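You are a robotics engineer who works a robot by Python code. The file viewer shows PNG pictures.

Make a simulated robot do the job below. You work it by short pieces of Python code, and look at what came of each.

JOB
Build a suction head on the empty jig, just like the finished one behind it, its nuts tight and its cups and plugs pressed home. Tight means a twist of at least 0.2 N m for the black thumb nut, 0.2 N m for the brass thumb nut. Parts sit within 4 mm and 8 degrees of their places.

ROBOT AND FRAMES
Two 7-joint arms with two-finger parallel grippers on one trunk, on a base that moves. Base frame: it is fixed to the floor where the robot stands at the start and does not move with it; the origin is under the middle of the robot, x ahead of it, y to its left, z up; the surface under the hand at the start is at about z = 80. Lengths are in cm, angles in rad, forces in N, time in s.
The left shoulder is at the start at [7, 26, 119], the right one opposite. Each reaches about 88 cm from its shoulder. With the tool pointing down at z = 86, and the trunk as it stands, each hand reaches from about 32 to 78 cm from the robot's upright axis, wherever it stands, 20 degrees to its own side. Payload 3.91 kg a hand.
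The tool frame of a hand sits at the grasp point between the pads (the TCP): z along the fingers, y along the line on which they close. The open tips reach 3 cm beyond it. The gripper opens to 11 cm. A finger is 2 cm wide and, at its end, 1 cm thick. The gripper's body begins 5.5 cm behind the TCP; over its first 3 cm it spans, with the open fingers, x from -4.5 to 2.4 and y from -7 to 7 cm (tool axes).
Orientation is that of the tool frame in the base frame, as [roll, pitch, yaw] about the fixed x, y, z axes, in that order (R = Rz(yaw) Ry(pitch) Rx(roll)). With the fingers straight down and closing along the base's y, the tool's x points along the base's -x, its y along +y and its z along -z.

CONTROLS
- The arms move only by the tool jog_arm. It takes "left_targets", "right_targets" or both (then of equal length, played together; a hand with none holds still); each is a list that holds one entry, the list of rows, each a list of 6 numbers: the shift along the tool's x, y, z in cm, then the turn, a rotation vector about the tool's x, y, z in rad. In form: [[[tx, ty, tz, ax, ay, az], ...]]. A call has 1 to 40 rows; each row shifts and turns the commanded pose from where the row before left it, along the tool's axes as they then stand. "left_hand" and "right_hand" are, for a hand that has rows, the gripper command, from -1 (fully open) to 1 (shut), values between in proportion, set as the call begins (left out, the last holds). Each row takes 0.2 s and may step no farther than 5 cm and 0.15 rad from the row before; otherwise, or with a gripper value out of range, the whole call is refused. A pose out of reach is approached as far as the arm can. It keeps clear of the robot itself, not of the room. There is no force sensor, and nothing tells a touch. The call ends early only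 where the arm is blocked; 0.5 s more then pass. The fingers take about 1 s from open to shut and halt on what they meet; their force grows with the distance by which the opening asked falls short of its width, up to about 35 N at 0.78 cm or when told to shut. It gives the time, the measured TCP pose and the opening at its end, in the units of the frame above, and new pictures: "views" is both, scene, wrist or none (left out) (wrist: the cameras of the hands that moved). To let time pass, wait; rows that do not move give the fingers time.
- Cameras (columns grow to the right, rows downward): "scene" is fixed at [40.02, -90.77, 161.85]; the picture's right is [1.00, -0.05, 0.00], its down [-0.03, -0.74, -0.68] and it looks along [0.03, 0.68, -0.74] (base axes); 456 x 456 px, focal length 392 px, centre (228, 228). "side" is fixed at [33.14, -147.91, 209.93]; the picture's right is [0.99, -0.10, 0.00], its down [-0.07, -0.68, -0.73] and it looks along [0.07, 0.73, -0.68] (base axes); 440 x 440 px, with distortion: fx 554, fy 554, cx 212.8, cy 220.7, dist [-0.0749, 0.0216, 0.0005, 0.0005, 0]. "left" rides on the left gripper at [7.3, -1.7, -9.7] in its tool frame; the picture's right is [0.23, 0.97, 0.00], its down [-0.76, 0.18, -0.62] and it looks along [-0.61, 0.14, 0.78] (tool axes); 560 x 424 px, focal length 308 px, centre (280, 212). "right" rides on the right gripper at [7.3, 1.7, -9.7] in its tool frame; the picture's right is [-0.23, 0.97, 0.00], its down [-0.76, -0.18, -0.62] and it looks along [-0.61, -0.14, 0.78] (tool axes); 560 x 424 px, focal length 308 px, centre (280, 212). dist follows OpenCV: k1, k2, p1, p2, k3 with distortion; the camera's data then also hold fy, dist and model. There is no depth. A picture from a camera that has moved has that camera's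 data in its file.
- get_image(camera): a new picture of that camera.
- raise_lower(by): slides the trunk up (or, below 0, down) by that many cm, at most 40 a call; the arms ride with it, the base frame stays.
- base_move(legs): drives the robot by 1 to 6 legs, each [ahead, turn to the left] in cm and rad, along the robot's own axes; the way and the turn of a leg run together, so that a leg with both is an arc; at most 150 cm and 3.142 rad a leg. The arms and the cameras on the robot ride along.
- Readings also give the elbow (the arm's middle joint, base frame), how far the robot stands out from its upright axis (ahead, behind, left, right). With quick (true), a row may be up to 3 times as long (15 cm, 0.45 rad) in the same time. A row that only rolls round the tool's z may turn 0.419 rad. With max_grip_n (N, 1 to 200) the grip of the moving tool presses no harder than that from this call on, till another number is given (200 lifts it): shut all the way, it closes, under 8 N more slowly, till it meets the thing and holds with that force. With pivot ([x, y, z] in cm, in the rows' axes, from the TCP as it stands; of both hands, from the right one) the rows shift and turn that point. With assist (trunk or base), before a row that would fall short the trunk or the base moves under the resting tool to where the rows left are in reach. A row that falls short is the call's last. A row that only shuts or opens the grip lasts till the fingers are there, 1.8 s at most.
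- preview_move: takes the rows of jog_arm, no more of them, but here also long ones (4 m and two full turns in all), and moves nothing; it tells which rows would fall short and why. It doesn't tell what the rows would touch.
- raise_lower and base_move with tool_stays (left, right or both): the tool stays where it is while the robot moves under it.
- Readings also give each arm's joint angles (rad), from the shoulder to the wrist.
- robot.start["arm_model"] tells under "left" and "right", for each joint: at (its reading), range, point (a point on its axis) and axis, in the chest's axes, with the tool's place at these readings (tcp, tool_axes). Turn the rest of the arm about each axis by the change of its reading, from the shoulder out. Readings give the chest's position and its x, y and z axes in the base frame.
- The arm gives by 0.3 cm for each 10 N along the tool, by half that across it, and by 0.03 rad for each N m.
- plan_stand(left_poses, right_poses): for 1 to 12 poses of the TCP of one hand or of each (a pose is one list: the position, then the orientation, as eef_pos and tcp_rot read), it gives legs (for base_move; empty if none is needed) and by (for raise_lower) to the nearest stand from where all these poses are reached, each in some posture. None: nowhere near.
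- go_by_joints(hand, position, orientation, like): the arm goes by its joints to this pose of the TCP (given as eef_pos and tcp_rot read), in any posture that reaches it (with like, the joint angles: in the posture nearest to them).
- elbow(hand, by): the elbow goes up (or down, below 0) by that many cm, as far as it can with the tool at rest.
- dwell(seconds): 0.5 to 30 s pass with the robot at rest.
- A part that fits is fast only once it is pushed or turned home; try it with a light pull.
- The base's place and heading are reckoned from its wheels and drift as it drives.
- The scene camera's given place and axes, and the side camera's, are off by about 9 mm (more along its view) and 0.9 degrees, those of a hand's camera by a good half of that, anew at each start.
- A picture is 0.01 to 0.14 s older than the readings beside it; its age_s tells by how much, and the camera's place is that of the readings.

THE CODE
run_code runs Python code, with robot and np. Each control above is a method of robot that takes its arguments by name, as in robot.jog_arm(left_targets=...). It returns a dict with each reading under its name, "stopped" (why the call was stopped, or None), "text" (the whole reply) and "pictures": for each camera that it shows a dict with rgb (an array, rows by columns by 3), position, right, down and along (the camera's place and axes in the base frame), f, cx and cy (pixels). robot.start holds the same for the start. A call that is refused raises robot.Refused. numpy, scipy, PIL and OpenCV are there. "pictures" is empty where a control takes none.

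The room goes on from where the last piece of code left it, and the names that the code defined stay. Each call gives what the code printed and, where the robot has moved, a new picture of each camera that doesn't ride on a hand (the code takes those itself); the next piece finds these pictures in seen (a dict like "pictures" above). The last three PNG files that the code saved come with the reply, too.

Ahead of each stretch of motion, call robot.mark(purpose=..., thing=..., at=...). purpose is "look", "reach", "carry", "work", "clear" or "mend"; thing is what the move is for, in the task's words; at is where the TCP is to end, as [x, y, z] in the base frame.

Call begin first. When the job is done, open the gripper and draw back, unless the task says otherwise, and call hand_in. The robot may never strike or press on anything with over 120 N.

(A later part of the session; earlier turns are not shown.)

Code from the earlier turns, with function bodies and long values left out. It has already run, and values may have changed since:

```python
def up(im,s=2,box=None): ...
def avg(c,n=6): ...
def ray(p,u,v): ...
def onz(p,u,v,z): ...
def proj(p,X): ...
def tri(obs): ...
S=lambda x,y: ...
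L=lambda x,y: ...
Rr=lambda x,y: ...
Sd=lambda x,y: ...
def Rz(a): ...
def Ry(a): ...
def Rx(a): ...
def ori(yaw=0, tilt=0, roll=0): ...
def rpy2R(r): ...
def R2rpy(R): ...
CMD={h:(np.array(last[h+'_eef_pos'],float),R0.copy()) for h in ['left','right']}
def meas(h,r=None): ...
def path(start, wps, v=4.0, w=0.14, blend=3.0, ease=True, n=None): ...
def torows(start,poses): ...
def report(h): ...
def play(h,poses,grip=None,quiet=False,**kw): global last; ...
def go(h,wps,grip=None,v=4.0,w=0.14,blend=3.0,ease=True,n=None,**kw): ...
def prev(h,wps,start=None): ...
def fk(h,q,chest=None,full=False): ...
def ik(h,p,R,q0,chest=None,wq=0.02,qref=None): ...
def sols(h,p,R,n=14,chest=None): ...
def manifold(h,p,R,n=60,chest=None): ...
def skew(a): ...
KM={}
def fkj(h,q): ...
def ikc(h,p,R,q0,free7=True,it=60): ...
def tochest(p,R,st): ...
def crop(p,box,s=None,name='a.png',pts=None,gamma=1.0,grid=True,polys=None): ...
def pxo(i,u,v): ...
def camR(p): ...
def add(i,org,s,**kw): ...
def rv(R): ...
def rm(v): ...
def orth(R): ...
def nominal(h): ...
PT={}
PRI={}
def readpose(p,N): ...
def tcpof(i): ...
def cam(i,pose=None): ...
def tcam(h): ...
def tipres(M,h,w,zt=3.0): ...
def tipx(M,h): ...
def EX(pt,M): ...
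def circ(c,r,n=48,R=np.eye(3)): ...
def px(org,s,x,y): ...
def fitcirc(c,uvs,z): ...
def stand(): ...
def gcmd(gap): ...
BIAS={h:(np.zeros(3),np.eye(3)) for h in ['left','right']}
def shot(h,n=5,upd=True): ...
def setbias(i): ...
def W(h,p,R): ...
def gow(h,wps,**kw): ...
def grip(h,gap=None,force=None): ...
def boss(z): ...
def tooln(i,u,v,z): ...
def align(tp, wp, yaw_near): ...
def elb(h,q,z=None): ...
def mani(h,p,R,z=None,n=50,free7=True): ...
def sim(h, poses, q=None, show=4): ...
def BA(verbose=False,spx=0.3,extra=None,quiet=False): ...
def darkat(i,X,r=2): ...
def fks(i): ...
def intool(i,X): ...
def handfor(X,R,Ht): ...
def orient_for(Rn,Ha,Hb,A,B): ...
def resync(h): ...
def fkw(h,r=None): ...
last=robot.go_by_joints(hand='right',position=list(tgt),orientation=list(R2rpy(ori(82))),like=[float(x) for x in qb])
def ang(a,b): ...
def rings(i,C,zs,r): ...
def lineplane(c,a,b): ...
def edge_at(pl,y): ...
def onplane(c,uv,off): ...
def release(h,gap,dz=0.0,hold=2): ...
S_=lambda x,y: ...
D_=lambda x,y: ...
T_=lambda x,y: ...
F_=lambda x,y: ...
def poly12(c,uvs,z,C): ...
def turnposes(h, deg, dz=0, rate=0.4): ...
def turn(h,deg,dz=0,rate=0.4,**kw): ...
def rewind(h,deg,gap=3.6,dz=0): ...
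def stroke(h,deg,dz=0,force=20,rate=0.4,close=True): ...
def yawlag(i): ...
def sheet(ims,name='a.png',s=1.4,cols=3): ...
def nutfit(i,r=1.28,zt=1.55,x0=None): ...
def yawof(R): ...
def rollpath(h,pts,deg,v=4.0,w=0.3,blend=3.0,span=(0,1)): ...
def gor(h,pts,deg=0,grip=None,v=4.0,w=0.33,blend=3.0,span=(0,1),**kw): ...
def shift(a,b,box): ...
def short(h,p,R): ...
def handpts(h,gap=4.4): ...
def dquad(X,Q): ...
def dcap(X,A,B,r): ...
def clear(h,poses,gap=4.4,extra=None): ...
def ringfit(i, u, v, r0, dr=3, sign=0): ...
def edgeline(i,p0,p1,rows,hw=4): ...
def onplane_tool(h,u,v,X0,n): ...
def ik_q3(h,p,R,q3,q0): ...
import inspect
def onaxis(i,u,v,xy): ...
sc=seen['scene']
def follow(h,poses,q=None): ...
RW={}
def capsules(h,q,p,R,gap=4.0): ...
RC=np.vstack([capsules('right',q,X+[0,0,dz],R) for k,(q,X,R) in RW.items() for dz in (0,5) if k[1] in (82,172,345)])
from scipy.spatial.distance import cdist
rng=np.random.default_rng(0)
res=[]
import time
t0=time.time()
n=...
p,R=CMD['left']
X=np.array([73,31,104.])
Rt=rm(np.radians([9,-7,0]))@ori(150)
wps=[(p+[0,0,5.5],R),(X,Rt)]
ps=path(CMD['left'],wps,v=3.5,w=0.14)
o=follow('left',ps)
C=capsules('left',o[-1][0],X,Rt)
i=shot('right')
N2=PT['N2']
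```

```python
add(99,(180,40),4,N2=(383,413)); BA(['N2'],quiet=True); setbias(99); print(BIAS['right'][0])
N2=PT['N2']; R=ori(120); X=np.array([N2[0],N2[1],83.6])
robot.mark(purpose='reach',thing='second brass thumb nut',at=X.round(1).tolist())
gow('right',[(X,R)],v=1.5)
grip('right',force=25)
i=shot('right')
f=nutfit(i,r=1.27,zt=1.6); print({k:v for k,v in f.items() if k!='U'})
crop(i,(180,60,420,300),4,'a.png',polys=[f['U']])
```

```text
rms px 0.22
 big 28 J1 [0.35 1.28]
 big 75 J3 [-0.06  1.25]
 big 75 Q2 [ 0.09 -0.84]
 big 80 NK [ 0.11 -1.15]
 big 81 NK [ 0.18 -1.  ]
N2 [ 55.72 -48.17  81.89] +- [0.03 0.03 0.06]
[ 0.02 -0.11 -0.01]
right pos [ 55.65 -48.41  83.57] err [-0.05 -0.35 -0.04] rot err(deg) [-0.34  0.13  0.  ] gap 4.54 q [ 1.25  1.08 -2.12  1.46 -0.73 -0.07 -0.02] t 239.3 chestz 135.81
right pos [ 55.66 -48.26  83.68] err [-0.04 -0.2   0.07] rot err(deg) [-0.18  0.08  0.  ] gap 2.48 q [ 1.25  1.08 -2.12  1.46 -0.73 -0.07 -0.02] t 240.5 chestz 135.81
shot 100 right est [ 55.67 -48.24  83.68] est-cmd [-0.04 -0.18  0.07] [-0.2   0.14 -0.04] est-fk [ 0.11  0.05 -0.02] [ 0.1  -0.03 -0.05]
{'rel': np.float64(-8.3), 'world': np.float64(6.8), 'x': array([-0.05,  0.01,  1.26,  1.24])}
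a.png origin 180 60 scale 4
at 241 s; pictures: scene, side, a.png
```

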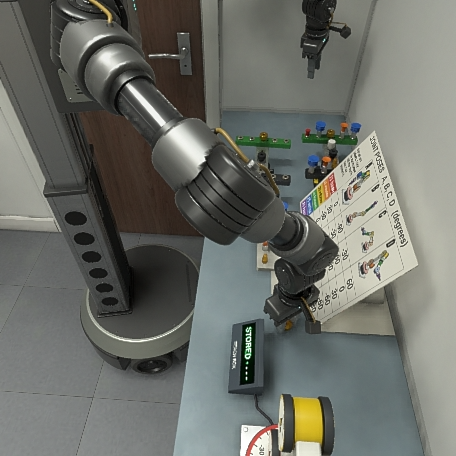

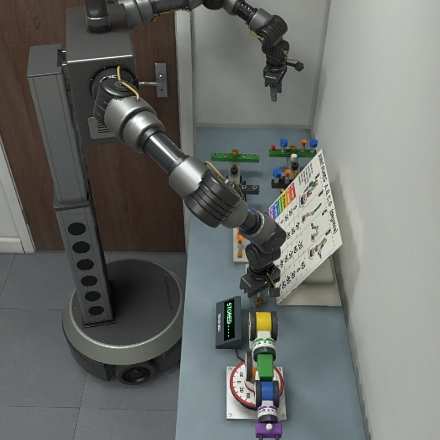

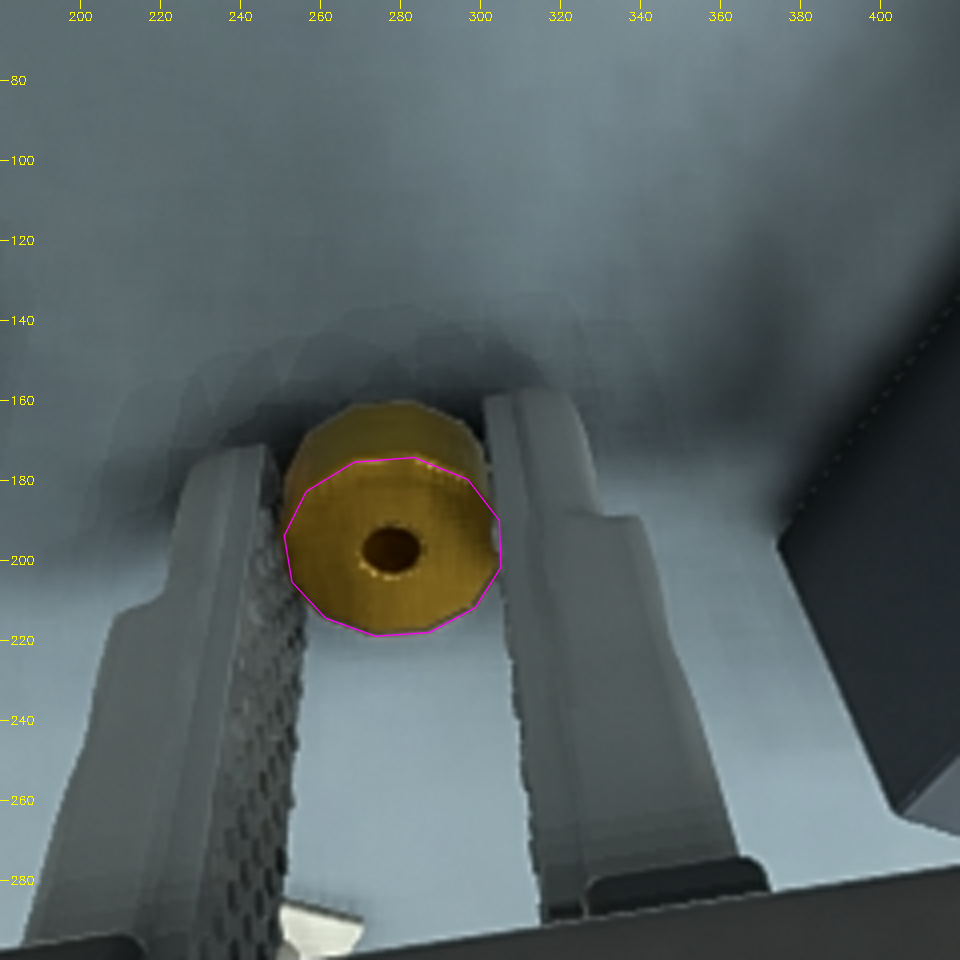

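```python
src=inspect.getsource(BA)
src=src.replace("    by={}\n","    if 'cam' in XW: x0[:n0]=XW['cam']\n    for i in hs:\n        if i in XW: x0[si[i]:si[i]+6]=XW[i]\n    by={}\n",1)
src=src.replace("    sd=np.sqrt(","    XW['cam']=x[:n0].copy(); XW.update({i:x[si[i]:si[i]+6].copy() for i in hs}); XW['cost']=(s.cost,s.nfev,s.status)\n    sd=np.sqrt(",1)
XW={}; BAsrc=src; exec(src)
for k in range(3):
    BA(['N2','GS','NK'],quiet=True); print(XW['cost'])
p,R=CMD['right']
Sb=np.array([53.21,-5.91,90.95])
wps=[(p+[-0.5,0.5,6],R),((53,-36,98),ori(170)),((52.5,-20,100.5),ori(255)),((53.2,-7,100),ori(335)),((53.21,-5.91,95.7),ori(345))]
ps=path(CMD['right'],wps,v=3.5,w=0.147)
clear('right',ps,2.5); q=sim('right',ps,show=8); print(len(ps))
```

```text
rms px 0.15
N2 [ 55.78 -48.28  81.98] +- [0.03 0.03 0.06]
GS [55.51 11.56 90.95] +- [0.04 0.03 0.05]
NK [54.32  2.87 90.59] +- [0.01 0.01 0.03]
(np.float64(146.17905874714785), 30, 0)
rms px 0.15
N2 [ 55.78 -48.28  81.98] +- [0.03 0.03 0.06]
GS [55.51 11.56 90.95] +- [0.04 0.03 0.05]
NK [54.32  2.87 90.59] +- [0.01 0.01 0.03]
(np.float64(145.87900542435693), 4, 4)
rms px 0.15
N2 [ 55.78 -48.28  81.98] +- [0.03 0.03 0.06]
GS [55.51 11.56 90.95] +- [0.04 0.03 0.05]
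NK [54.32  2.87 90.59] +- [0.01 0.01 0.03]
(np.float64(145.8790054243555), 2, 4)
{'sign': (3.4, 0, [1.0, -2.25, 3.0]), 'box': (2.2, 0, [-1.0, 2.85, 0.5])}
0 [ 55.59 -47.95  84.97] q [ 1.28  1.1  -2.12  1.5  -0.76 -0.08 -0.01] elbow [ 41.15 -54.87 128.71] m 0.45 j3 e 0.00
8 [ 53.09 -35.8   97.7 ] q [ 1.61  1.08 -2.11  2.06 -1.11 -0.21 -0.41] elbow [ 43.23 -54.14 135.01] m 0.36 j5 e 0.00
16 [ 52.6  -23.06 100.02] q [ 1.64  0.73 -2.08  2.19 -1.16 -0.22 -1.09] elbow [ 51.91 -44.3  136.4 ] m 0.31 j5 e 0.00
24 [ 52.93 -11.95 100.19] q [ 1.64  0.4  -2.05  2.1  -1.14 -0.17 -1.99] elbow [ 56.56 -32.76 136.82] m 0.32 j5 e 0.00
30 [53.21 -5.91 95.7 ] q [ 1.56  0.22 -2.1   1.91 -1.07 -0.18 -2.69] elbow [ 57.41 -25.82 133.86] m 0.31 j7 e 0.00
elbow y range -56.329351401511474 -25.820022649304878
31
at 241 s; pictures: none, as the robot has not moved
```

```python
robot.mark(purpose='carry',thing='second brass thumb nut to the black bar stud',at=[53.2,-5.9,95.7])
play('right',ps)
i=shot('right')
c=cam(i)
d=np.array([np.cos(np.radians(-7.8)),np.sin(np.radians(-7.8)),0])
KP={f'KP{k+1}':Sb+d*s+[0,0,-0.9] for k,s in enumerate((-7.17,-3.58,3.58,7.17))}
pts=[proj(c,X) for X in list(KP.values())+[Sb,PT['Q2'],PT['NK'],PT['J1'],PT['J3']]]
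print(np.round(pts,1))
crop(i,(140,0,440,300),3,'b.png',pts=pts)
crop(i,(180,20,420,260),4,'a.png')
```

```text
right pos [53.41 -6.07 95.53] err [ 0.2  -0.16 -0.17] rot err(deg) [ 0.06 -0.13 -0.39] gap 2.48 q [ 1.54  0.22 -2.11  1.9  -1.06 -0.19 -2.7 ] t 247.1 chestz 136.47
shot 101 right est [53.45 -6.05 95.58] est-cmd [ 0.24 -0.14 -0.12] [ 0.06 -0.13 -0.36] est-fk [ 0.1  -0.03  0.01] [0.02 0.02 0.01]
[[216.8   6.8]
 [251.8  90.4]
 [298.6 202.1]
 [315.1 241.4]
 [278.2 161.2]
 [348.3 115. ]
 [452.2  97. ]
 [315.6  27.8]
 [343.  121.6]]
b.png origin 140 0 scale 3
a.png origin 180 20 scale 4
at 247 s; pictures: scene, side, b.png, a.png
```

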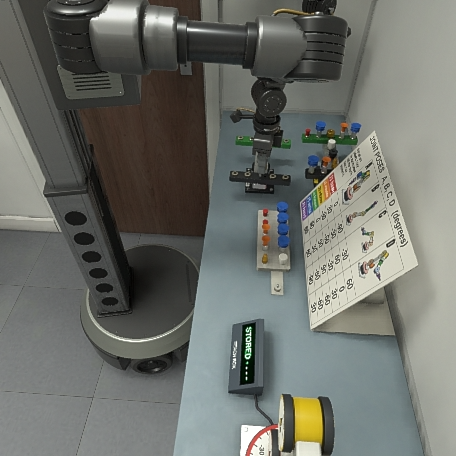

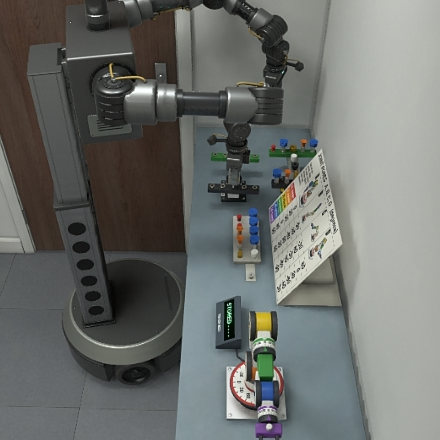

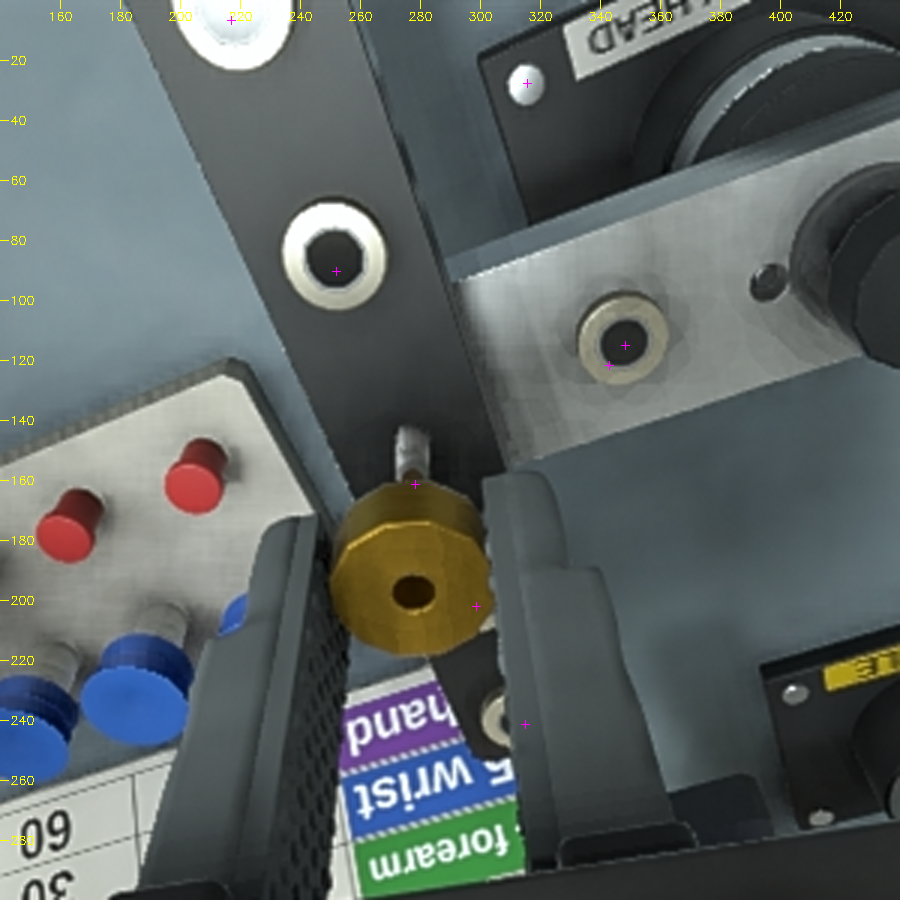

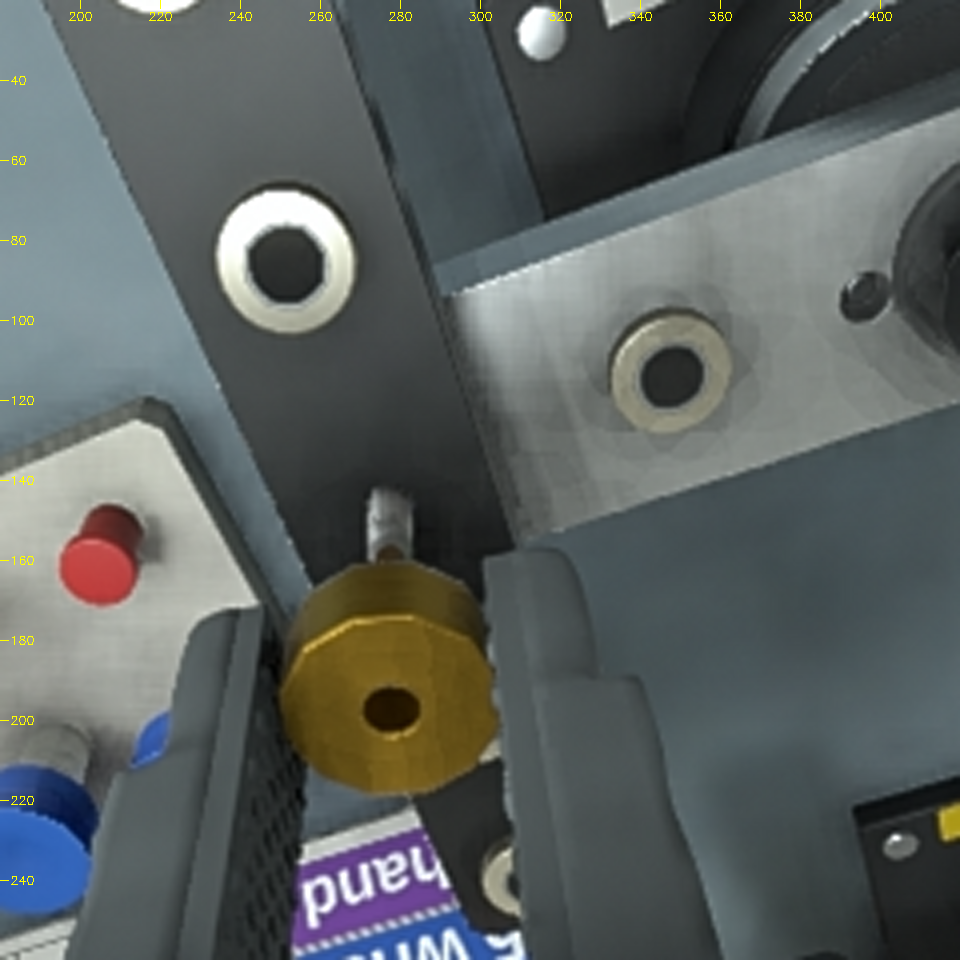

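```python
add(101,(180,20),4,KP2=(287,264),Q2=(672,377),J1=(541,33),S1=(901,845))
PRI['KP2']=(90.05,0.05)
BA(['KP2','Q2'],quiet=True); c=cam(101)
print('stud base near edge',onz(c,*px((180,20),4,390,488),89.62),' left/right',onz(c,*px((180,20),4,367,520),90.0),onz(c,*px((180,20),4,413,520),90.0))
print('top near edge',onz(c,*px((180,20),4,391,547),90.95))
t,Rr=tcpof(101); print(t, tcpof(100)[0])
HN2=tooln(101,*px((180,20),4,391.5,709),tcpof(100)[0][2]-81.98); print(HN2, t+Rr@HN2)
polys=[proj(c,circ([53.17,-5.87,z],0.3)) for z in (89.62,90.95)]
crop(101,(255,125,305,175),20,'a.png',polys=polys,gamma=0.7)
print(onz(cam(87),*px((180,100),4,394,139),89.62),PT['GS'])
```

```text
rms px 0.16
KP2 [49.49 -5.31 90.05] +- [0.03 0.03 0.05]
Q2 [53.73 -1.71 88.42] +- [0.02 0.02 0.04]
stud base near edge [52.8  -5.71 89.62]  left/right [52.9  -6.13 90.  ] [53.2  -5.57 90.  ]
top near edge [52.97 -5.8  90.95]
[53.45 -6.04 95.58] [ 55.67 -48.24  83.68]
[ 0.04 -0.02  1.7 ] [53.41 -6.04 93.88]
a.png origin 255 125 scale 20
[55.18 11.49 89.62] [55.51 11.56 90.95]
at 247 s; pictures: a.png
```

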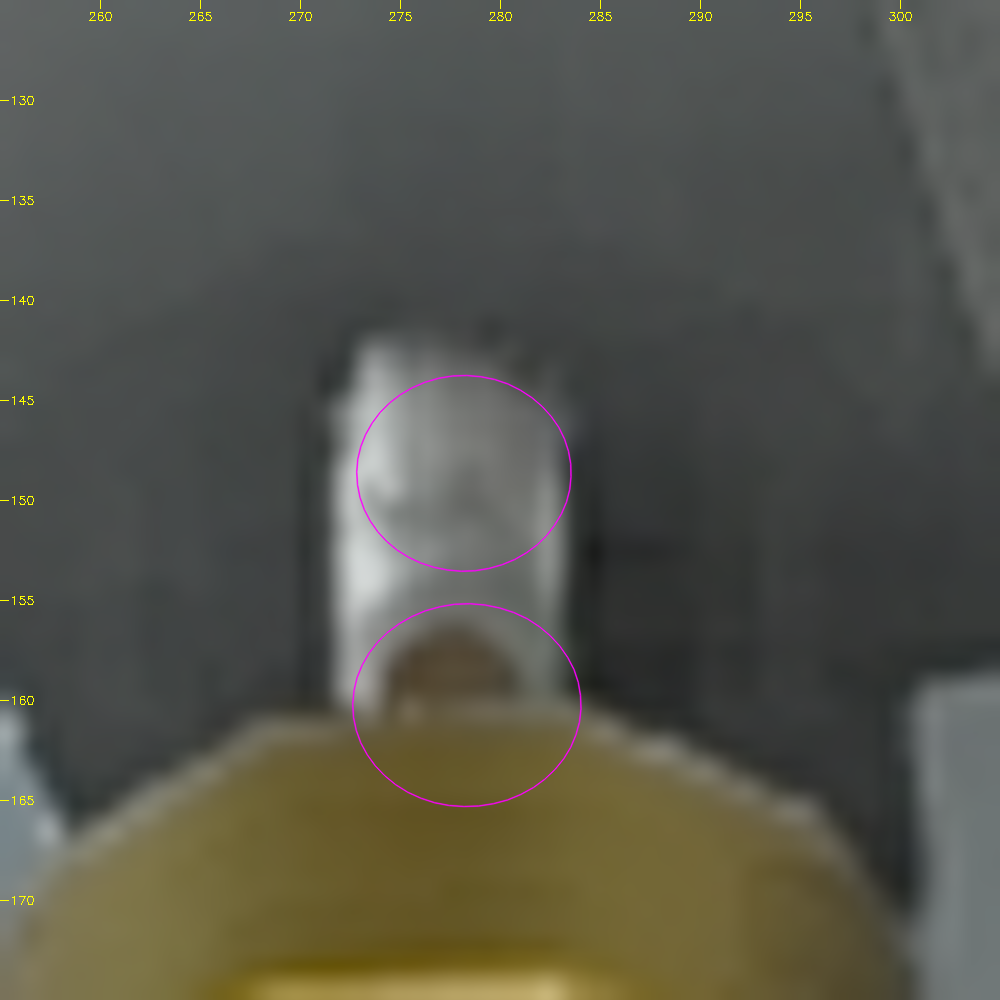

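```python
setbias(101); R=ori(345); Sb=np.array([53.12,-5.87,90.95])
pa=handfor([Sb[0],Sb[1],93.6],R,HN2); pb=handfor([Sb[0],Sb[1],91.95],R,HN2)
robot.mark(purpose='carry',thing='second brass thumb nut onto the black bar stud',at=pb.round(1).tolist())
r=gow('right',[(pa,R),(pb,R)],v=0.3,blend=0.15)
i=shot('right'); print(yawlag(i))
f=nutfit(i,r=1.27,zt=1.7); print({k:v for k,v in f.items() if k!='U'})
crop(i,(180,60,420,300),4,'a.png',polys=[f['U']])
```

```text
right pos [53.04 -5.79 93.8 ] err [ 0.11 -0.05  0.03] rot err(deg) [-0.21 -0.32 -0.36] gap 2.48 q [ 1.51  0.2  -2.12  1.86 -1.05 -0.22 -2.72] t 249.0 chestz 136.49
shot 102 right est [53.06 -5.78 93.87] est-cmd [ 0.14 -0.04  0.1 ] [-0.23 -0.33 -0.34] est-fk [0.08 0.01 0.03] [-0.04 -0.   -0.05]
(-0.34, -0.28)
{'rel': np.float64(-9.1), 'world': np.float64(20.9), 'x': array([ 0.06, -0.03,  1.27,  1.29])}
a.png origin 180 60 scale 4
at 249 s; pictures: scene, side, a.png
```

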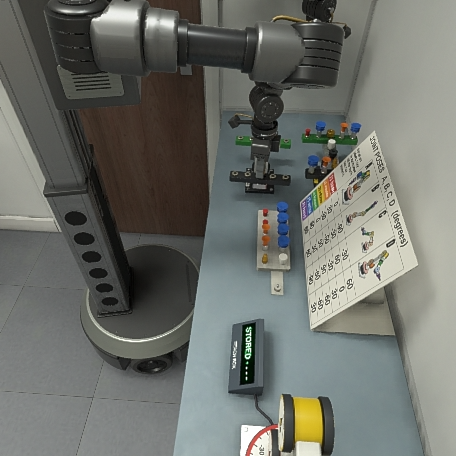

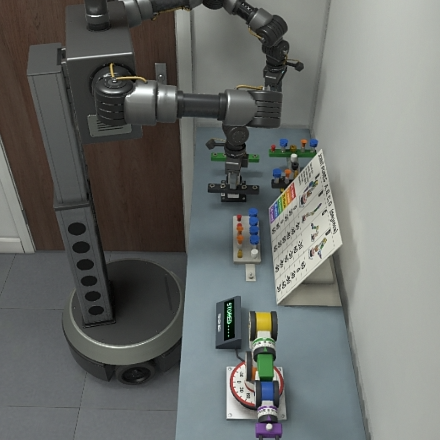

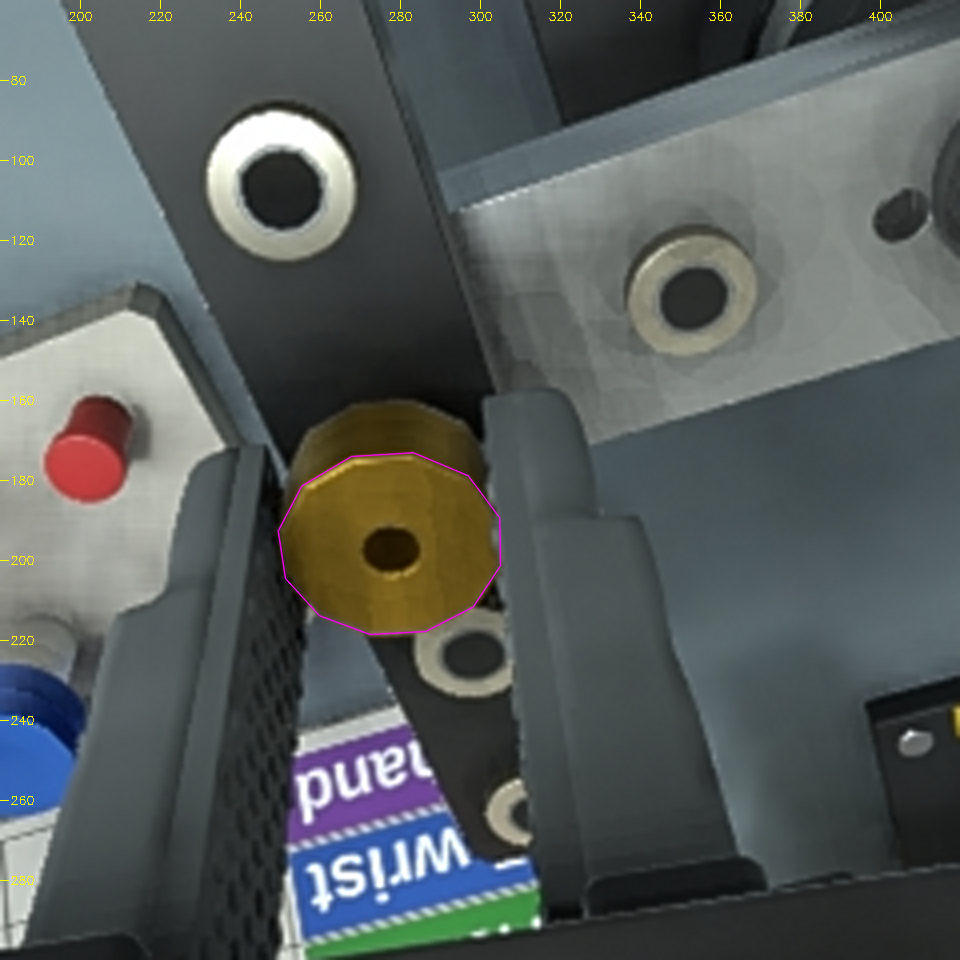

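```python
robot.mark(purpose='work',thing='screw down the brass thumb nut on the black bar',at=[53.1,-5.9,93.5])
p,R=CMD['right']; d=np.array([0.08,-0.05,-0.03])
ps=[(p+d,R)]+[(a+d,b) for a,b in turnposes('right',-322,-0.05,0.4)]
play('right',ps,grip=1.0,max_grip_n=20)
i=shot('right'); print(yawlag(i))
f=nutfit(i,r=1.27,zt=1.7); print({k:v for k,v in f.items() if k!='U'})
crop(i,(180,60,420,300),4,'a.png',polys=[f['U']])
```

```text
right pos [53.24 -6.01 93.66] err [ 0.23 -0.22 -0.03] rot err(deg) [-0.1  -0.23 -0.25] gap 2.46 q [ 1.37  0.27 -1.9   1.83 -1.25 -0.29  2.83] t 252.8 chestz 136.54
shot 103 right est [53.21 -5.86 93.71] est-cmd [ 0.2  -0.08  0.03] [-0.04 -0.18 -0.29] est-fk [0.11 0.06 0.04] [-0.04 -0.06  0.  ]
(-0.29, -0.29)
{'rel': np.float64(-10.6), 'world': np.float64(27.5), 'x': array([-0.02, -0.04,  1.32,  1.26])}
a.png origin 180 60 scale 4
at 253 s; pictures: scene, side, a.png
```

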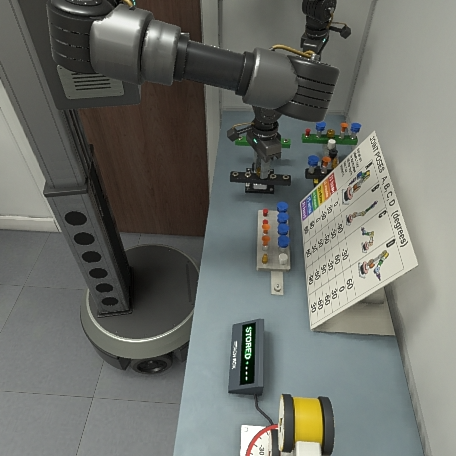

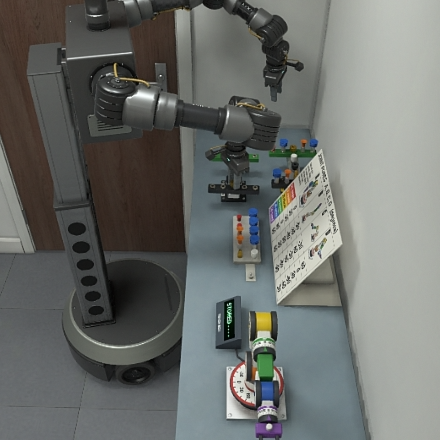

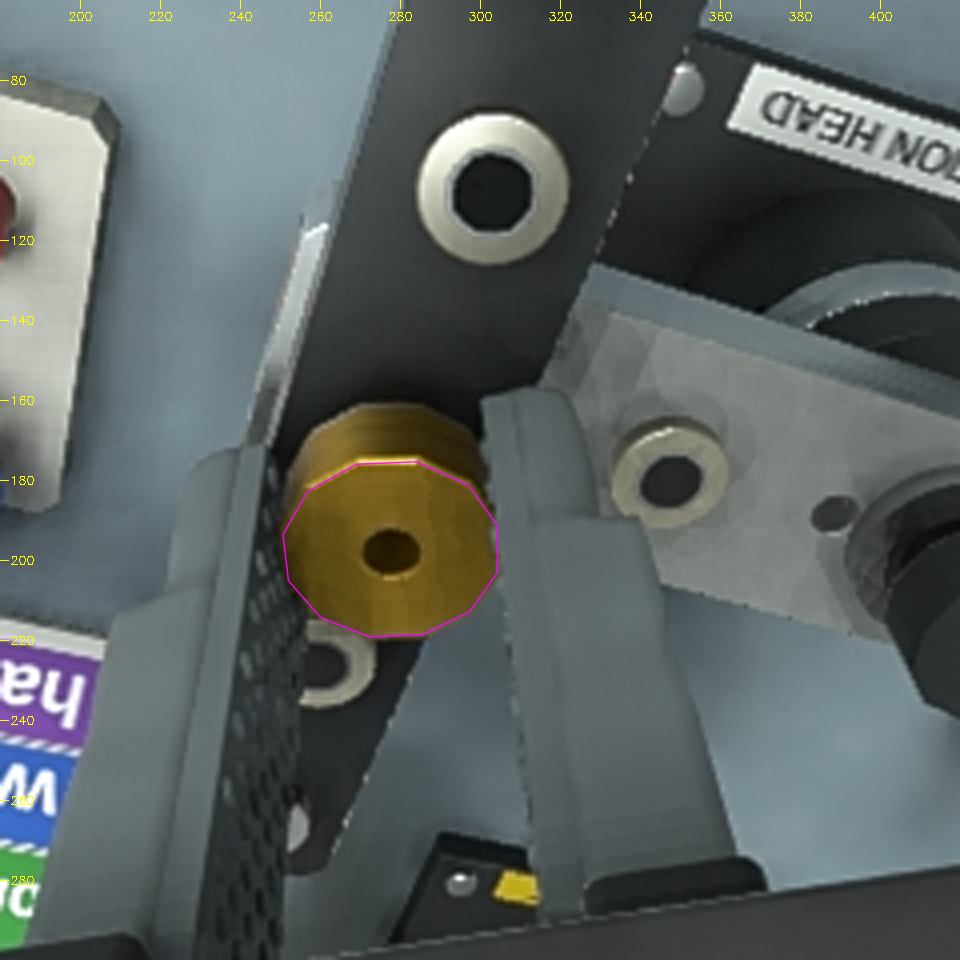

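```python
for k in range(3):
    rewind('right',326)
    r=stroke('right',-326,dz=-0.04,force=20)
    i=shot('right'); lag=yawlag(i); print(lag)
    f=nutfit(i,r=1.27,zt=1.65); print({k:v for k,v in f.items() if k!='U'})
    crop(i,(180,60,420,300),4,'a%d.png'%k,polys=[f['U']])
    if lag[0]>0.15: break
```

```text
right pos [53.15 -5.87 93.56] err [ 0.14 -0.08 -0.09] rot err(deg) [-0.16  0.06 -0.31] gap 2.37 q [ 1.34  0.27 -1.88  1.82 -1.27 -0.3   2.81] t 261.4 chestz 137.06
shot 104 right est [53.2 -5.9 93.6] est-cmd [ 0.19 -0.11 -0.05] [-0.2   0.01 -0.33] est-fk [ 0.14 -0.01 -0.09] [ 0.02 -0.02 -0.14]
(-0.33, -0.19)
{'rel': np.float64(-6.2), 'world': np.float64(1.8), 'x': array([-0.17, -0.04,  1.32,  1.25])}
a0.png origin 180 60 scale 4
right pos [53.07 -5.98 93.46] err [ 0.06 -0.19 -0.15] rot err(deg) [-0.16  0.06  0.15] gap 2.36 q [ 1.36  0.26 -1.93  1.82 -1.22 -0.29  2.81] t 269.9 chestz 137.23
shot 105 right est [53.13 -5.89 93.49] est-cmd [ 0.12 -0.1  -0.12] [-0.21  0.05  0.07] est-fk [0.11 0.12 0.01] [-0.02  0.   -0.09]
(0.07, 0.17)
{'rel': np.float64(8.0), 'world': np.float64(16.4), 'x': array([-0.33, -0.06,  1.47,  1.12])}
a1.png origin 180 60 scale 4
right pos [53.17 -5.84 93.48] err [ 0.16 -0.05 -0.09] rot err(deg) [-0.14 -0.12  0.04] gap 2.37 q [ 1.36  0.26 -1.92  1.82 -1.23 -0.29  2.81] t 279.1 chestz 137.21
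shot 106 right est [53.18 -5.83 93.59] est-cmd [ 0.18 -0.04  0.02] [-0.12 -0.12  0.03] est-fk [ 0.15  0.06 -0.06] [ 0.04 -0.05 -0.01]
(0.03, 0.04)
{'rel': np.float64(-5.3), 'world': np.float64(3.1), 'x': array([-0.03, -0.03,  1.33,  1.27])}
a2.png origin 180 60 scale 4
at 279 s; pictures: scene, side, a0.png, a1.png, a2.png
```

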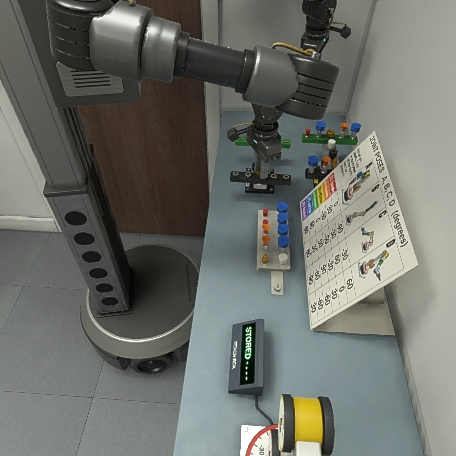

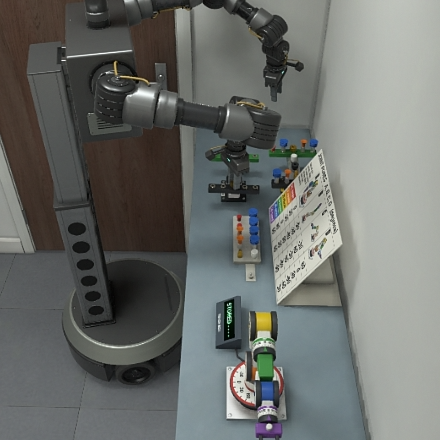

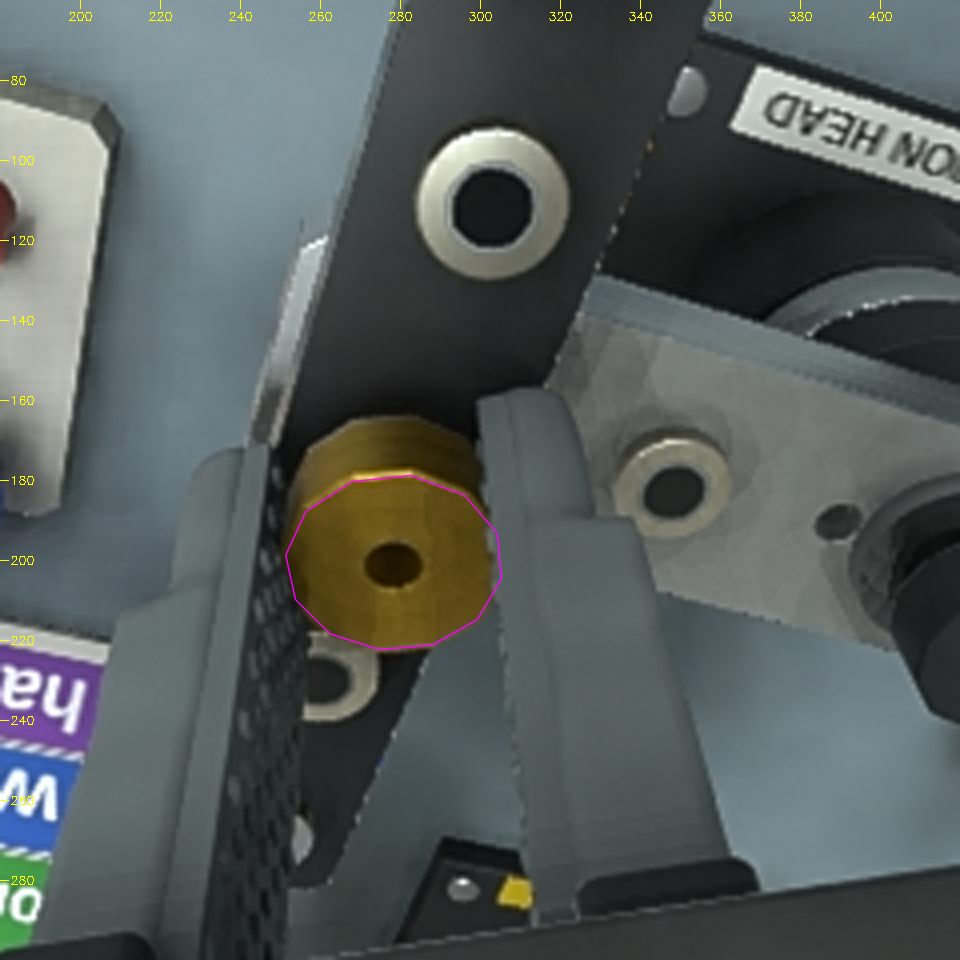

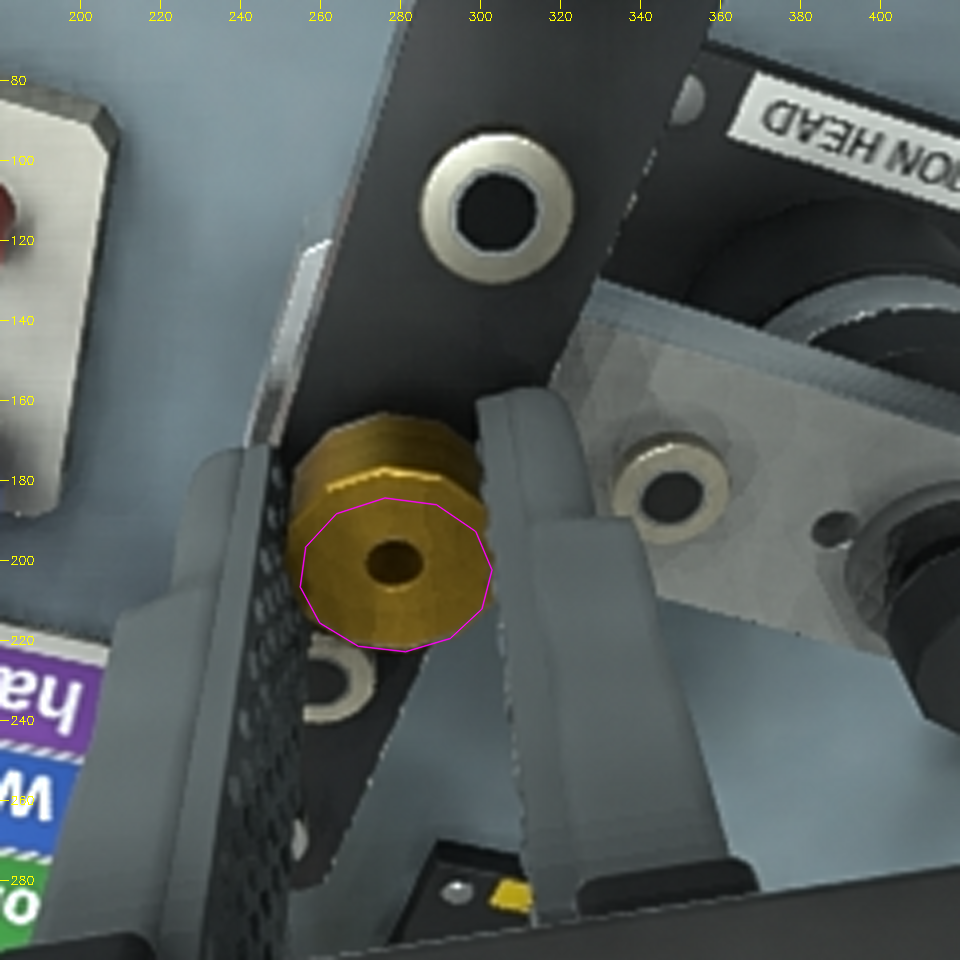

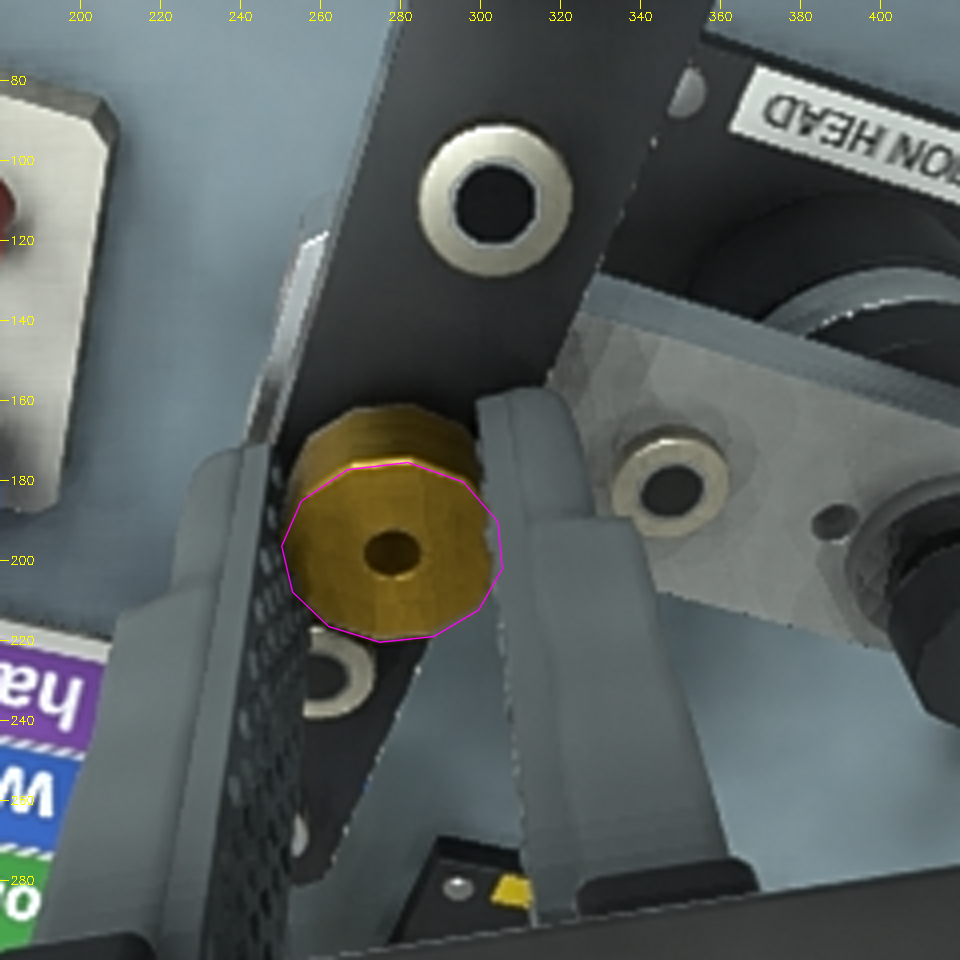

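```python
add(102,(180,60),4,KP2=(281,187),Q2=(693,299),S1=(915,742))
add(103,(180,60),4,KP2=(492,191),Q2=(670,482),S1=(461,884))
add(104,(180,60),4,KP2=(492,206),Q2=(673,492),S1=(464,890))
add(105,(180,60),4,KP2=(496,211),Q2=(671,497),S1=(458,892))
add(106,(180,60),4,KP2=(494.5,203),Q2=(671,490),S1=(458,888))
BA(['KP2','Q2'],quiet=True)
for i,(x,y) in {102:(391,549),103:(391,552),104:(393,564),105:(395,562),106:(392,553)}.items():
    print(i,onaxis(i,*px((180,60),4,x,y),Sb[:2]),tcpof(i)[0])
add(94,(180,60),4,GP2=(100,403),GP3=(683,421),Q1=(385,597))
add(96,(180,60),4,GP3=(398,109),GP2=(395,636),GP1=(394,809))
add(98,(180,60),4,GP3=(248,143),Q1=(698,219))
BA(['GP1','GP2','GP3','GP4','Q1'],quiet=True)
for i,(x,y) in {94:(391,485),96:(393,486),98:(391,486)}.items():
    print(i,onaxis(i,*px((180,60),4,x,y),PT['GS'][:2]),tcpof(i)[0])
```

```text
rms px 0.17
 big 101 KP2 [0.04 1.01]
 big 102 KP2 [-0.05  0.87]
KP2 [49.6  -5.36 89.98] +- [0.02 0.02 0.05]
Q2 [53.75 -1.7  88.47] +- [0.02 0.01 0.03]
102 [53.13 -5.85 92.15] [53.15 -5.84 93.86]
103 [53.12 -5.88 92.06] [53.17 -5.84 93.67]
104 [53.12 -5.87 92.05] [53.06 -5.87 93.59]
105 [53.12 -5.85 91.93] [53.04 -5.88 93.54]
106 [53.12 -5.87 91.89] [53.1  -5.86 93.59]
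rms px 0.17
 big 101 KP2 [0.03 1.01]
 big 102 KP2 [-0.05  0.88]
GP1 [48.3  12.58 89.98] +- [0.06 0.03 0.05]
GP2 [52.   12.01 90.1 ] +- [0.02 0.02 0.03]
GP3 [59.12 11.01 90.05] +- [0.02 0.02 0.03]
GP4 [62.68 10.56 90.05] +- [0.02 0.02 0.04]
Q1 [54.99  7.42 88.53] +- [0.01 0.01 0.03]
94 [55.55 11.56 91.79] [55.56 11.54 93.51]
96 [55.52 11.55 91.69] [55.59 11.54 93.54]
98 [55.55 11.6  91.67] [55.59 11.54 93.51]
at 279 s; pictures: none, as the robot has not moved
```

```python
rewind('right',326)
r=stroke('right',-170,dz=-0.03,force=22)
i=shot('right'); lag=yawlag(i); print(lag)
f=nutfit(i,r=1.27,zt=1.72,x0=0); print({k:v for k,v in f.items() if k!='U'})
crop(i,(180,60,420,300),4,'a.png',polys=[f['U']])
r=stroke('right',-15,dz=0,force=30,rate=0.1,close=False)
i=shot('right'); lag=yawlag(i); print(lag)
f=nutfit(i,r=1.27,zt=1.72,x0=0); print({k:v for k,v in f.items() if k!='U'})
crop(i,(180,60,420,300),4,'b.png',polys=[f['U']])
```

```text
right pos [53.12 -5.86 93.59] err [ 0.11 -0.07  0.05] rot err(deg) [-0.08 -0.04  0.05] gap 2.35 q [ 1.37  0.26 -1.94  1.81 -1.21 -0.29  0.09] t 286.0 chestz 137.4
shot 107 right est [53.16 -5.88 93.58] est-cmd [ 0.15 -0.1   0.04] [-0.08 -0.05  0.02] est-fk [0.07 0.03 0.04] [ 0.09 -0.    0.05]
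(0.02, -0.03)
{'rel': np.float64(8.7), 'world': np.float64(23.1), 'x': array([-0.01,  0.01,  1.24,  1.24])}
a.png origin 180 60 scale 4
right pos [53.12 -5.87 93.59] err [ 0.11 -0.08  0.05] rot err(deg) [-0.09  0.13  0.21] gap 2.34 q [ 1.37  0.26 -1.93  1.82 -1.22 -0.29  0.35] t 287.2 chestz 137.17
shot 108 right est [53.15 -5.94 93.61] est-cmd [ 0.14 -0.16  0.07] [-0.1   0.11  0.23] est-fk [ 0.07 -0.03 -0.02] [-0.02  0.13 -0.09]
(0.23, 0.32)
{'rel': np.float64(9.3), 'world': np.float64(9.0), 'x': array([-0.04, -0.01,  1.29,  1.26])}
b.png origin 180 60 scale 4
at 287 s; pictures: scene, side, a.png, b.png
```

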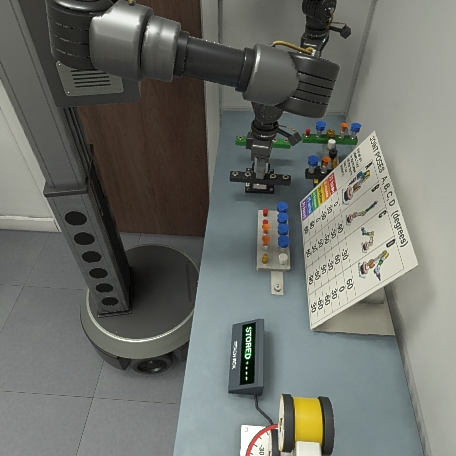

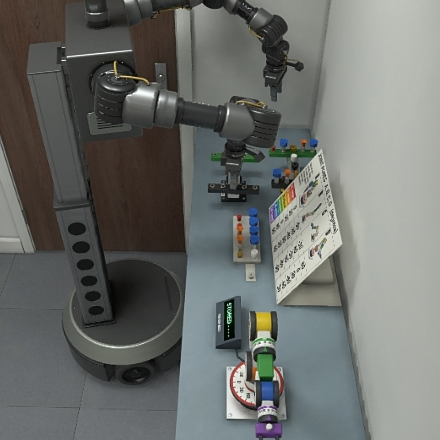

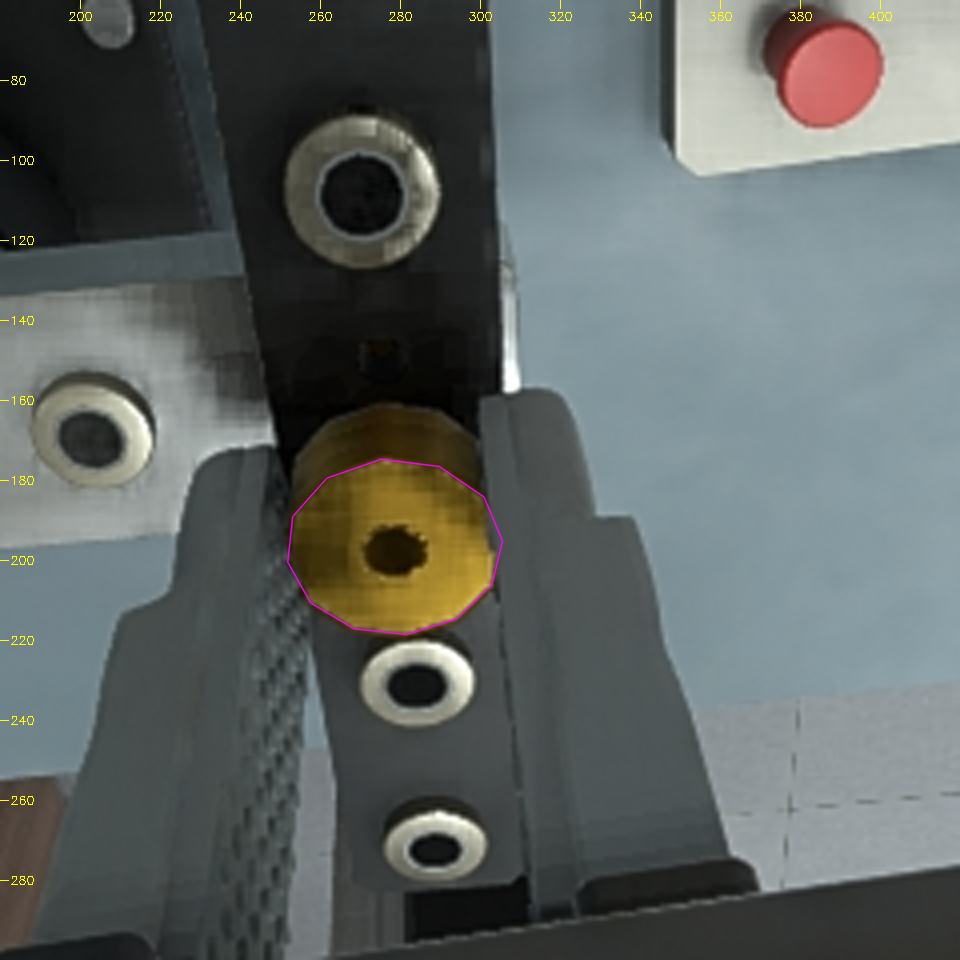

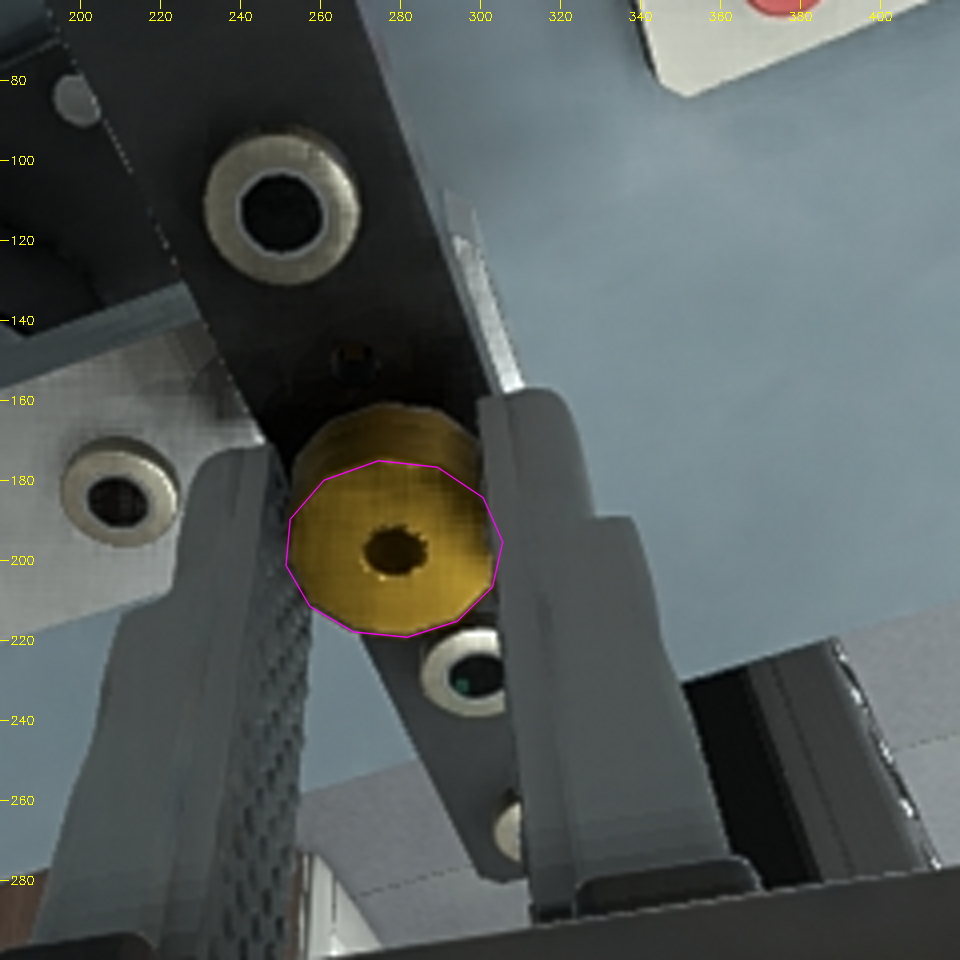

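```python
robot.mark(purpose='work',thing='tighten the brass thumb nut on the black bar',at=[53.1,-5.9,93.5])
r=stroke('right',-17,dz=0,force=32,rate=0.1,close=False)
i=shot('right'); lag=yawlag(i); print(lag)
f=nutfit(i,r=1.27,zt=1.72,x0=0); print({k:v for k,v in f.items() if k!='U'})
crop(i,(180,60,420,300),4,'b.png',polys=[f['U']])
```

```text
right pos [53.2  -5.96 93.73] err [ 0.19 -0.17  0.19] rot err(deg) [-0.12  0.09  0.66] gap 2.33 q [ 1.39  0.25 -1.96  1.82 -1.2  -0.27  0.65] t 288.2 chestz 137.17
shot 109 right est [53.2  -5.95 93.7 ] est-cmd [ 0.2  -0.16  0.16] [-0.1   0.11  0.6 ] est-fk [ 0.2  -0.04  0.02] [ 0.08 -0.08 -0.03]
(0.6, 0.63)
{'rel': np.float64(8.1), 'world': np.float64(21.1), 'x': array([-0.05, -0.02,  1.31,  1.24])}
b.png origin 180 60 scale 4
at 288 s; pictures: scene, side, b.png
```

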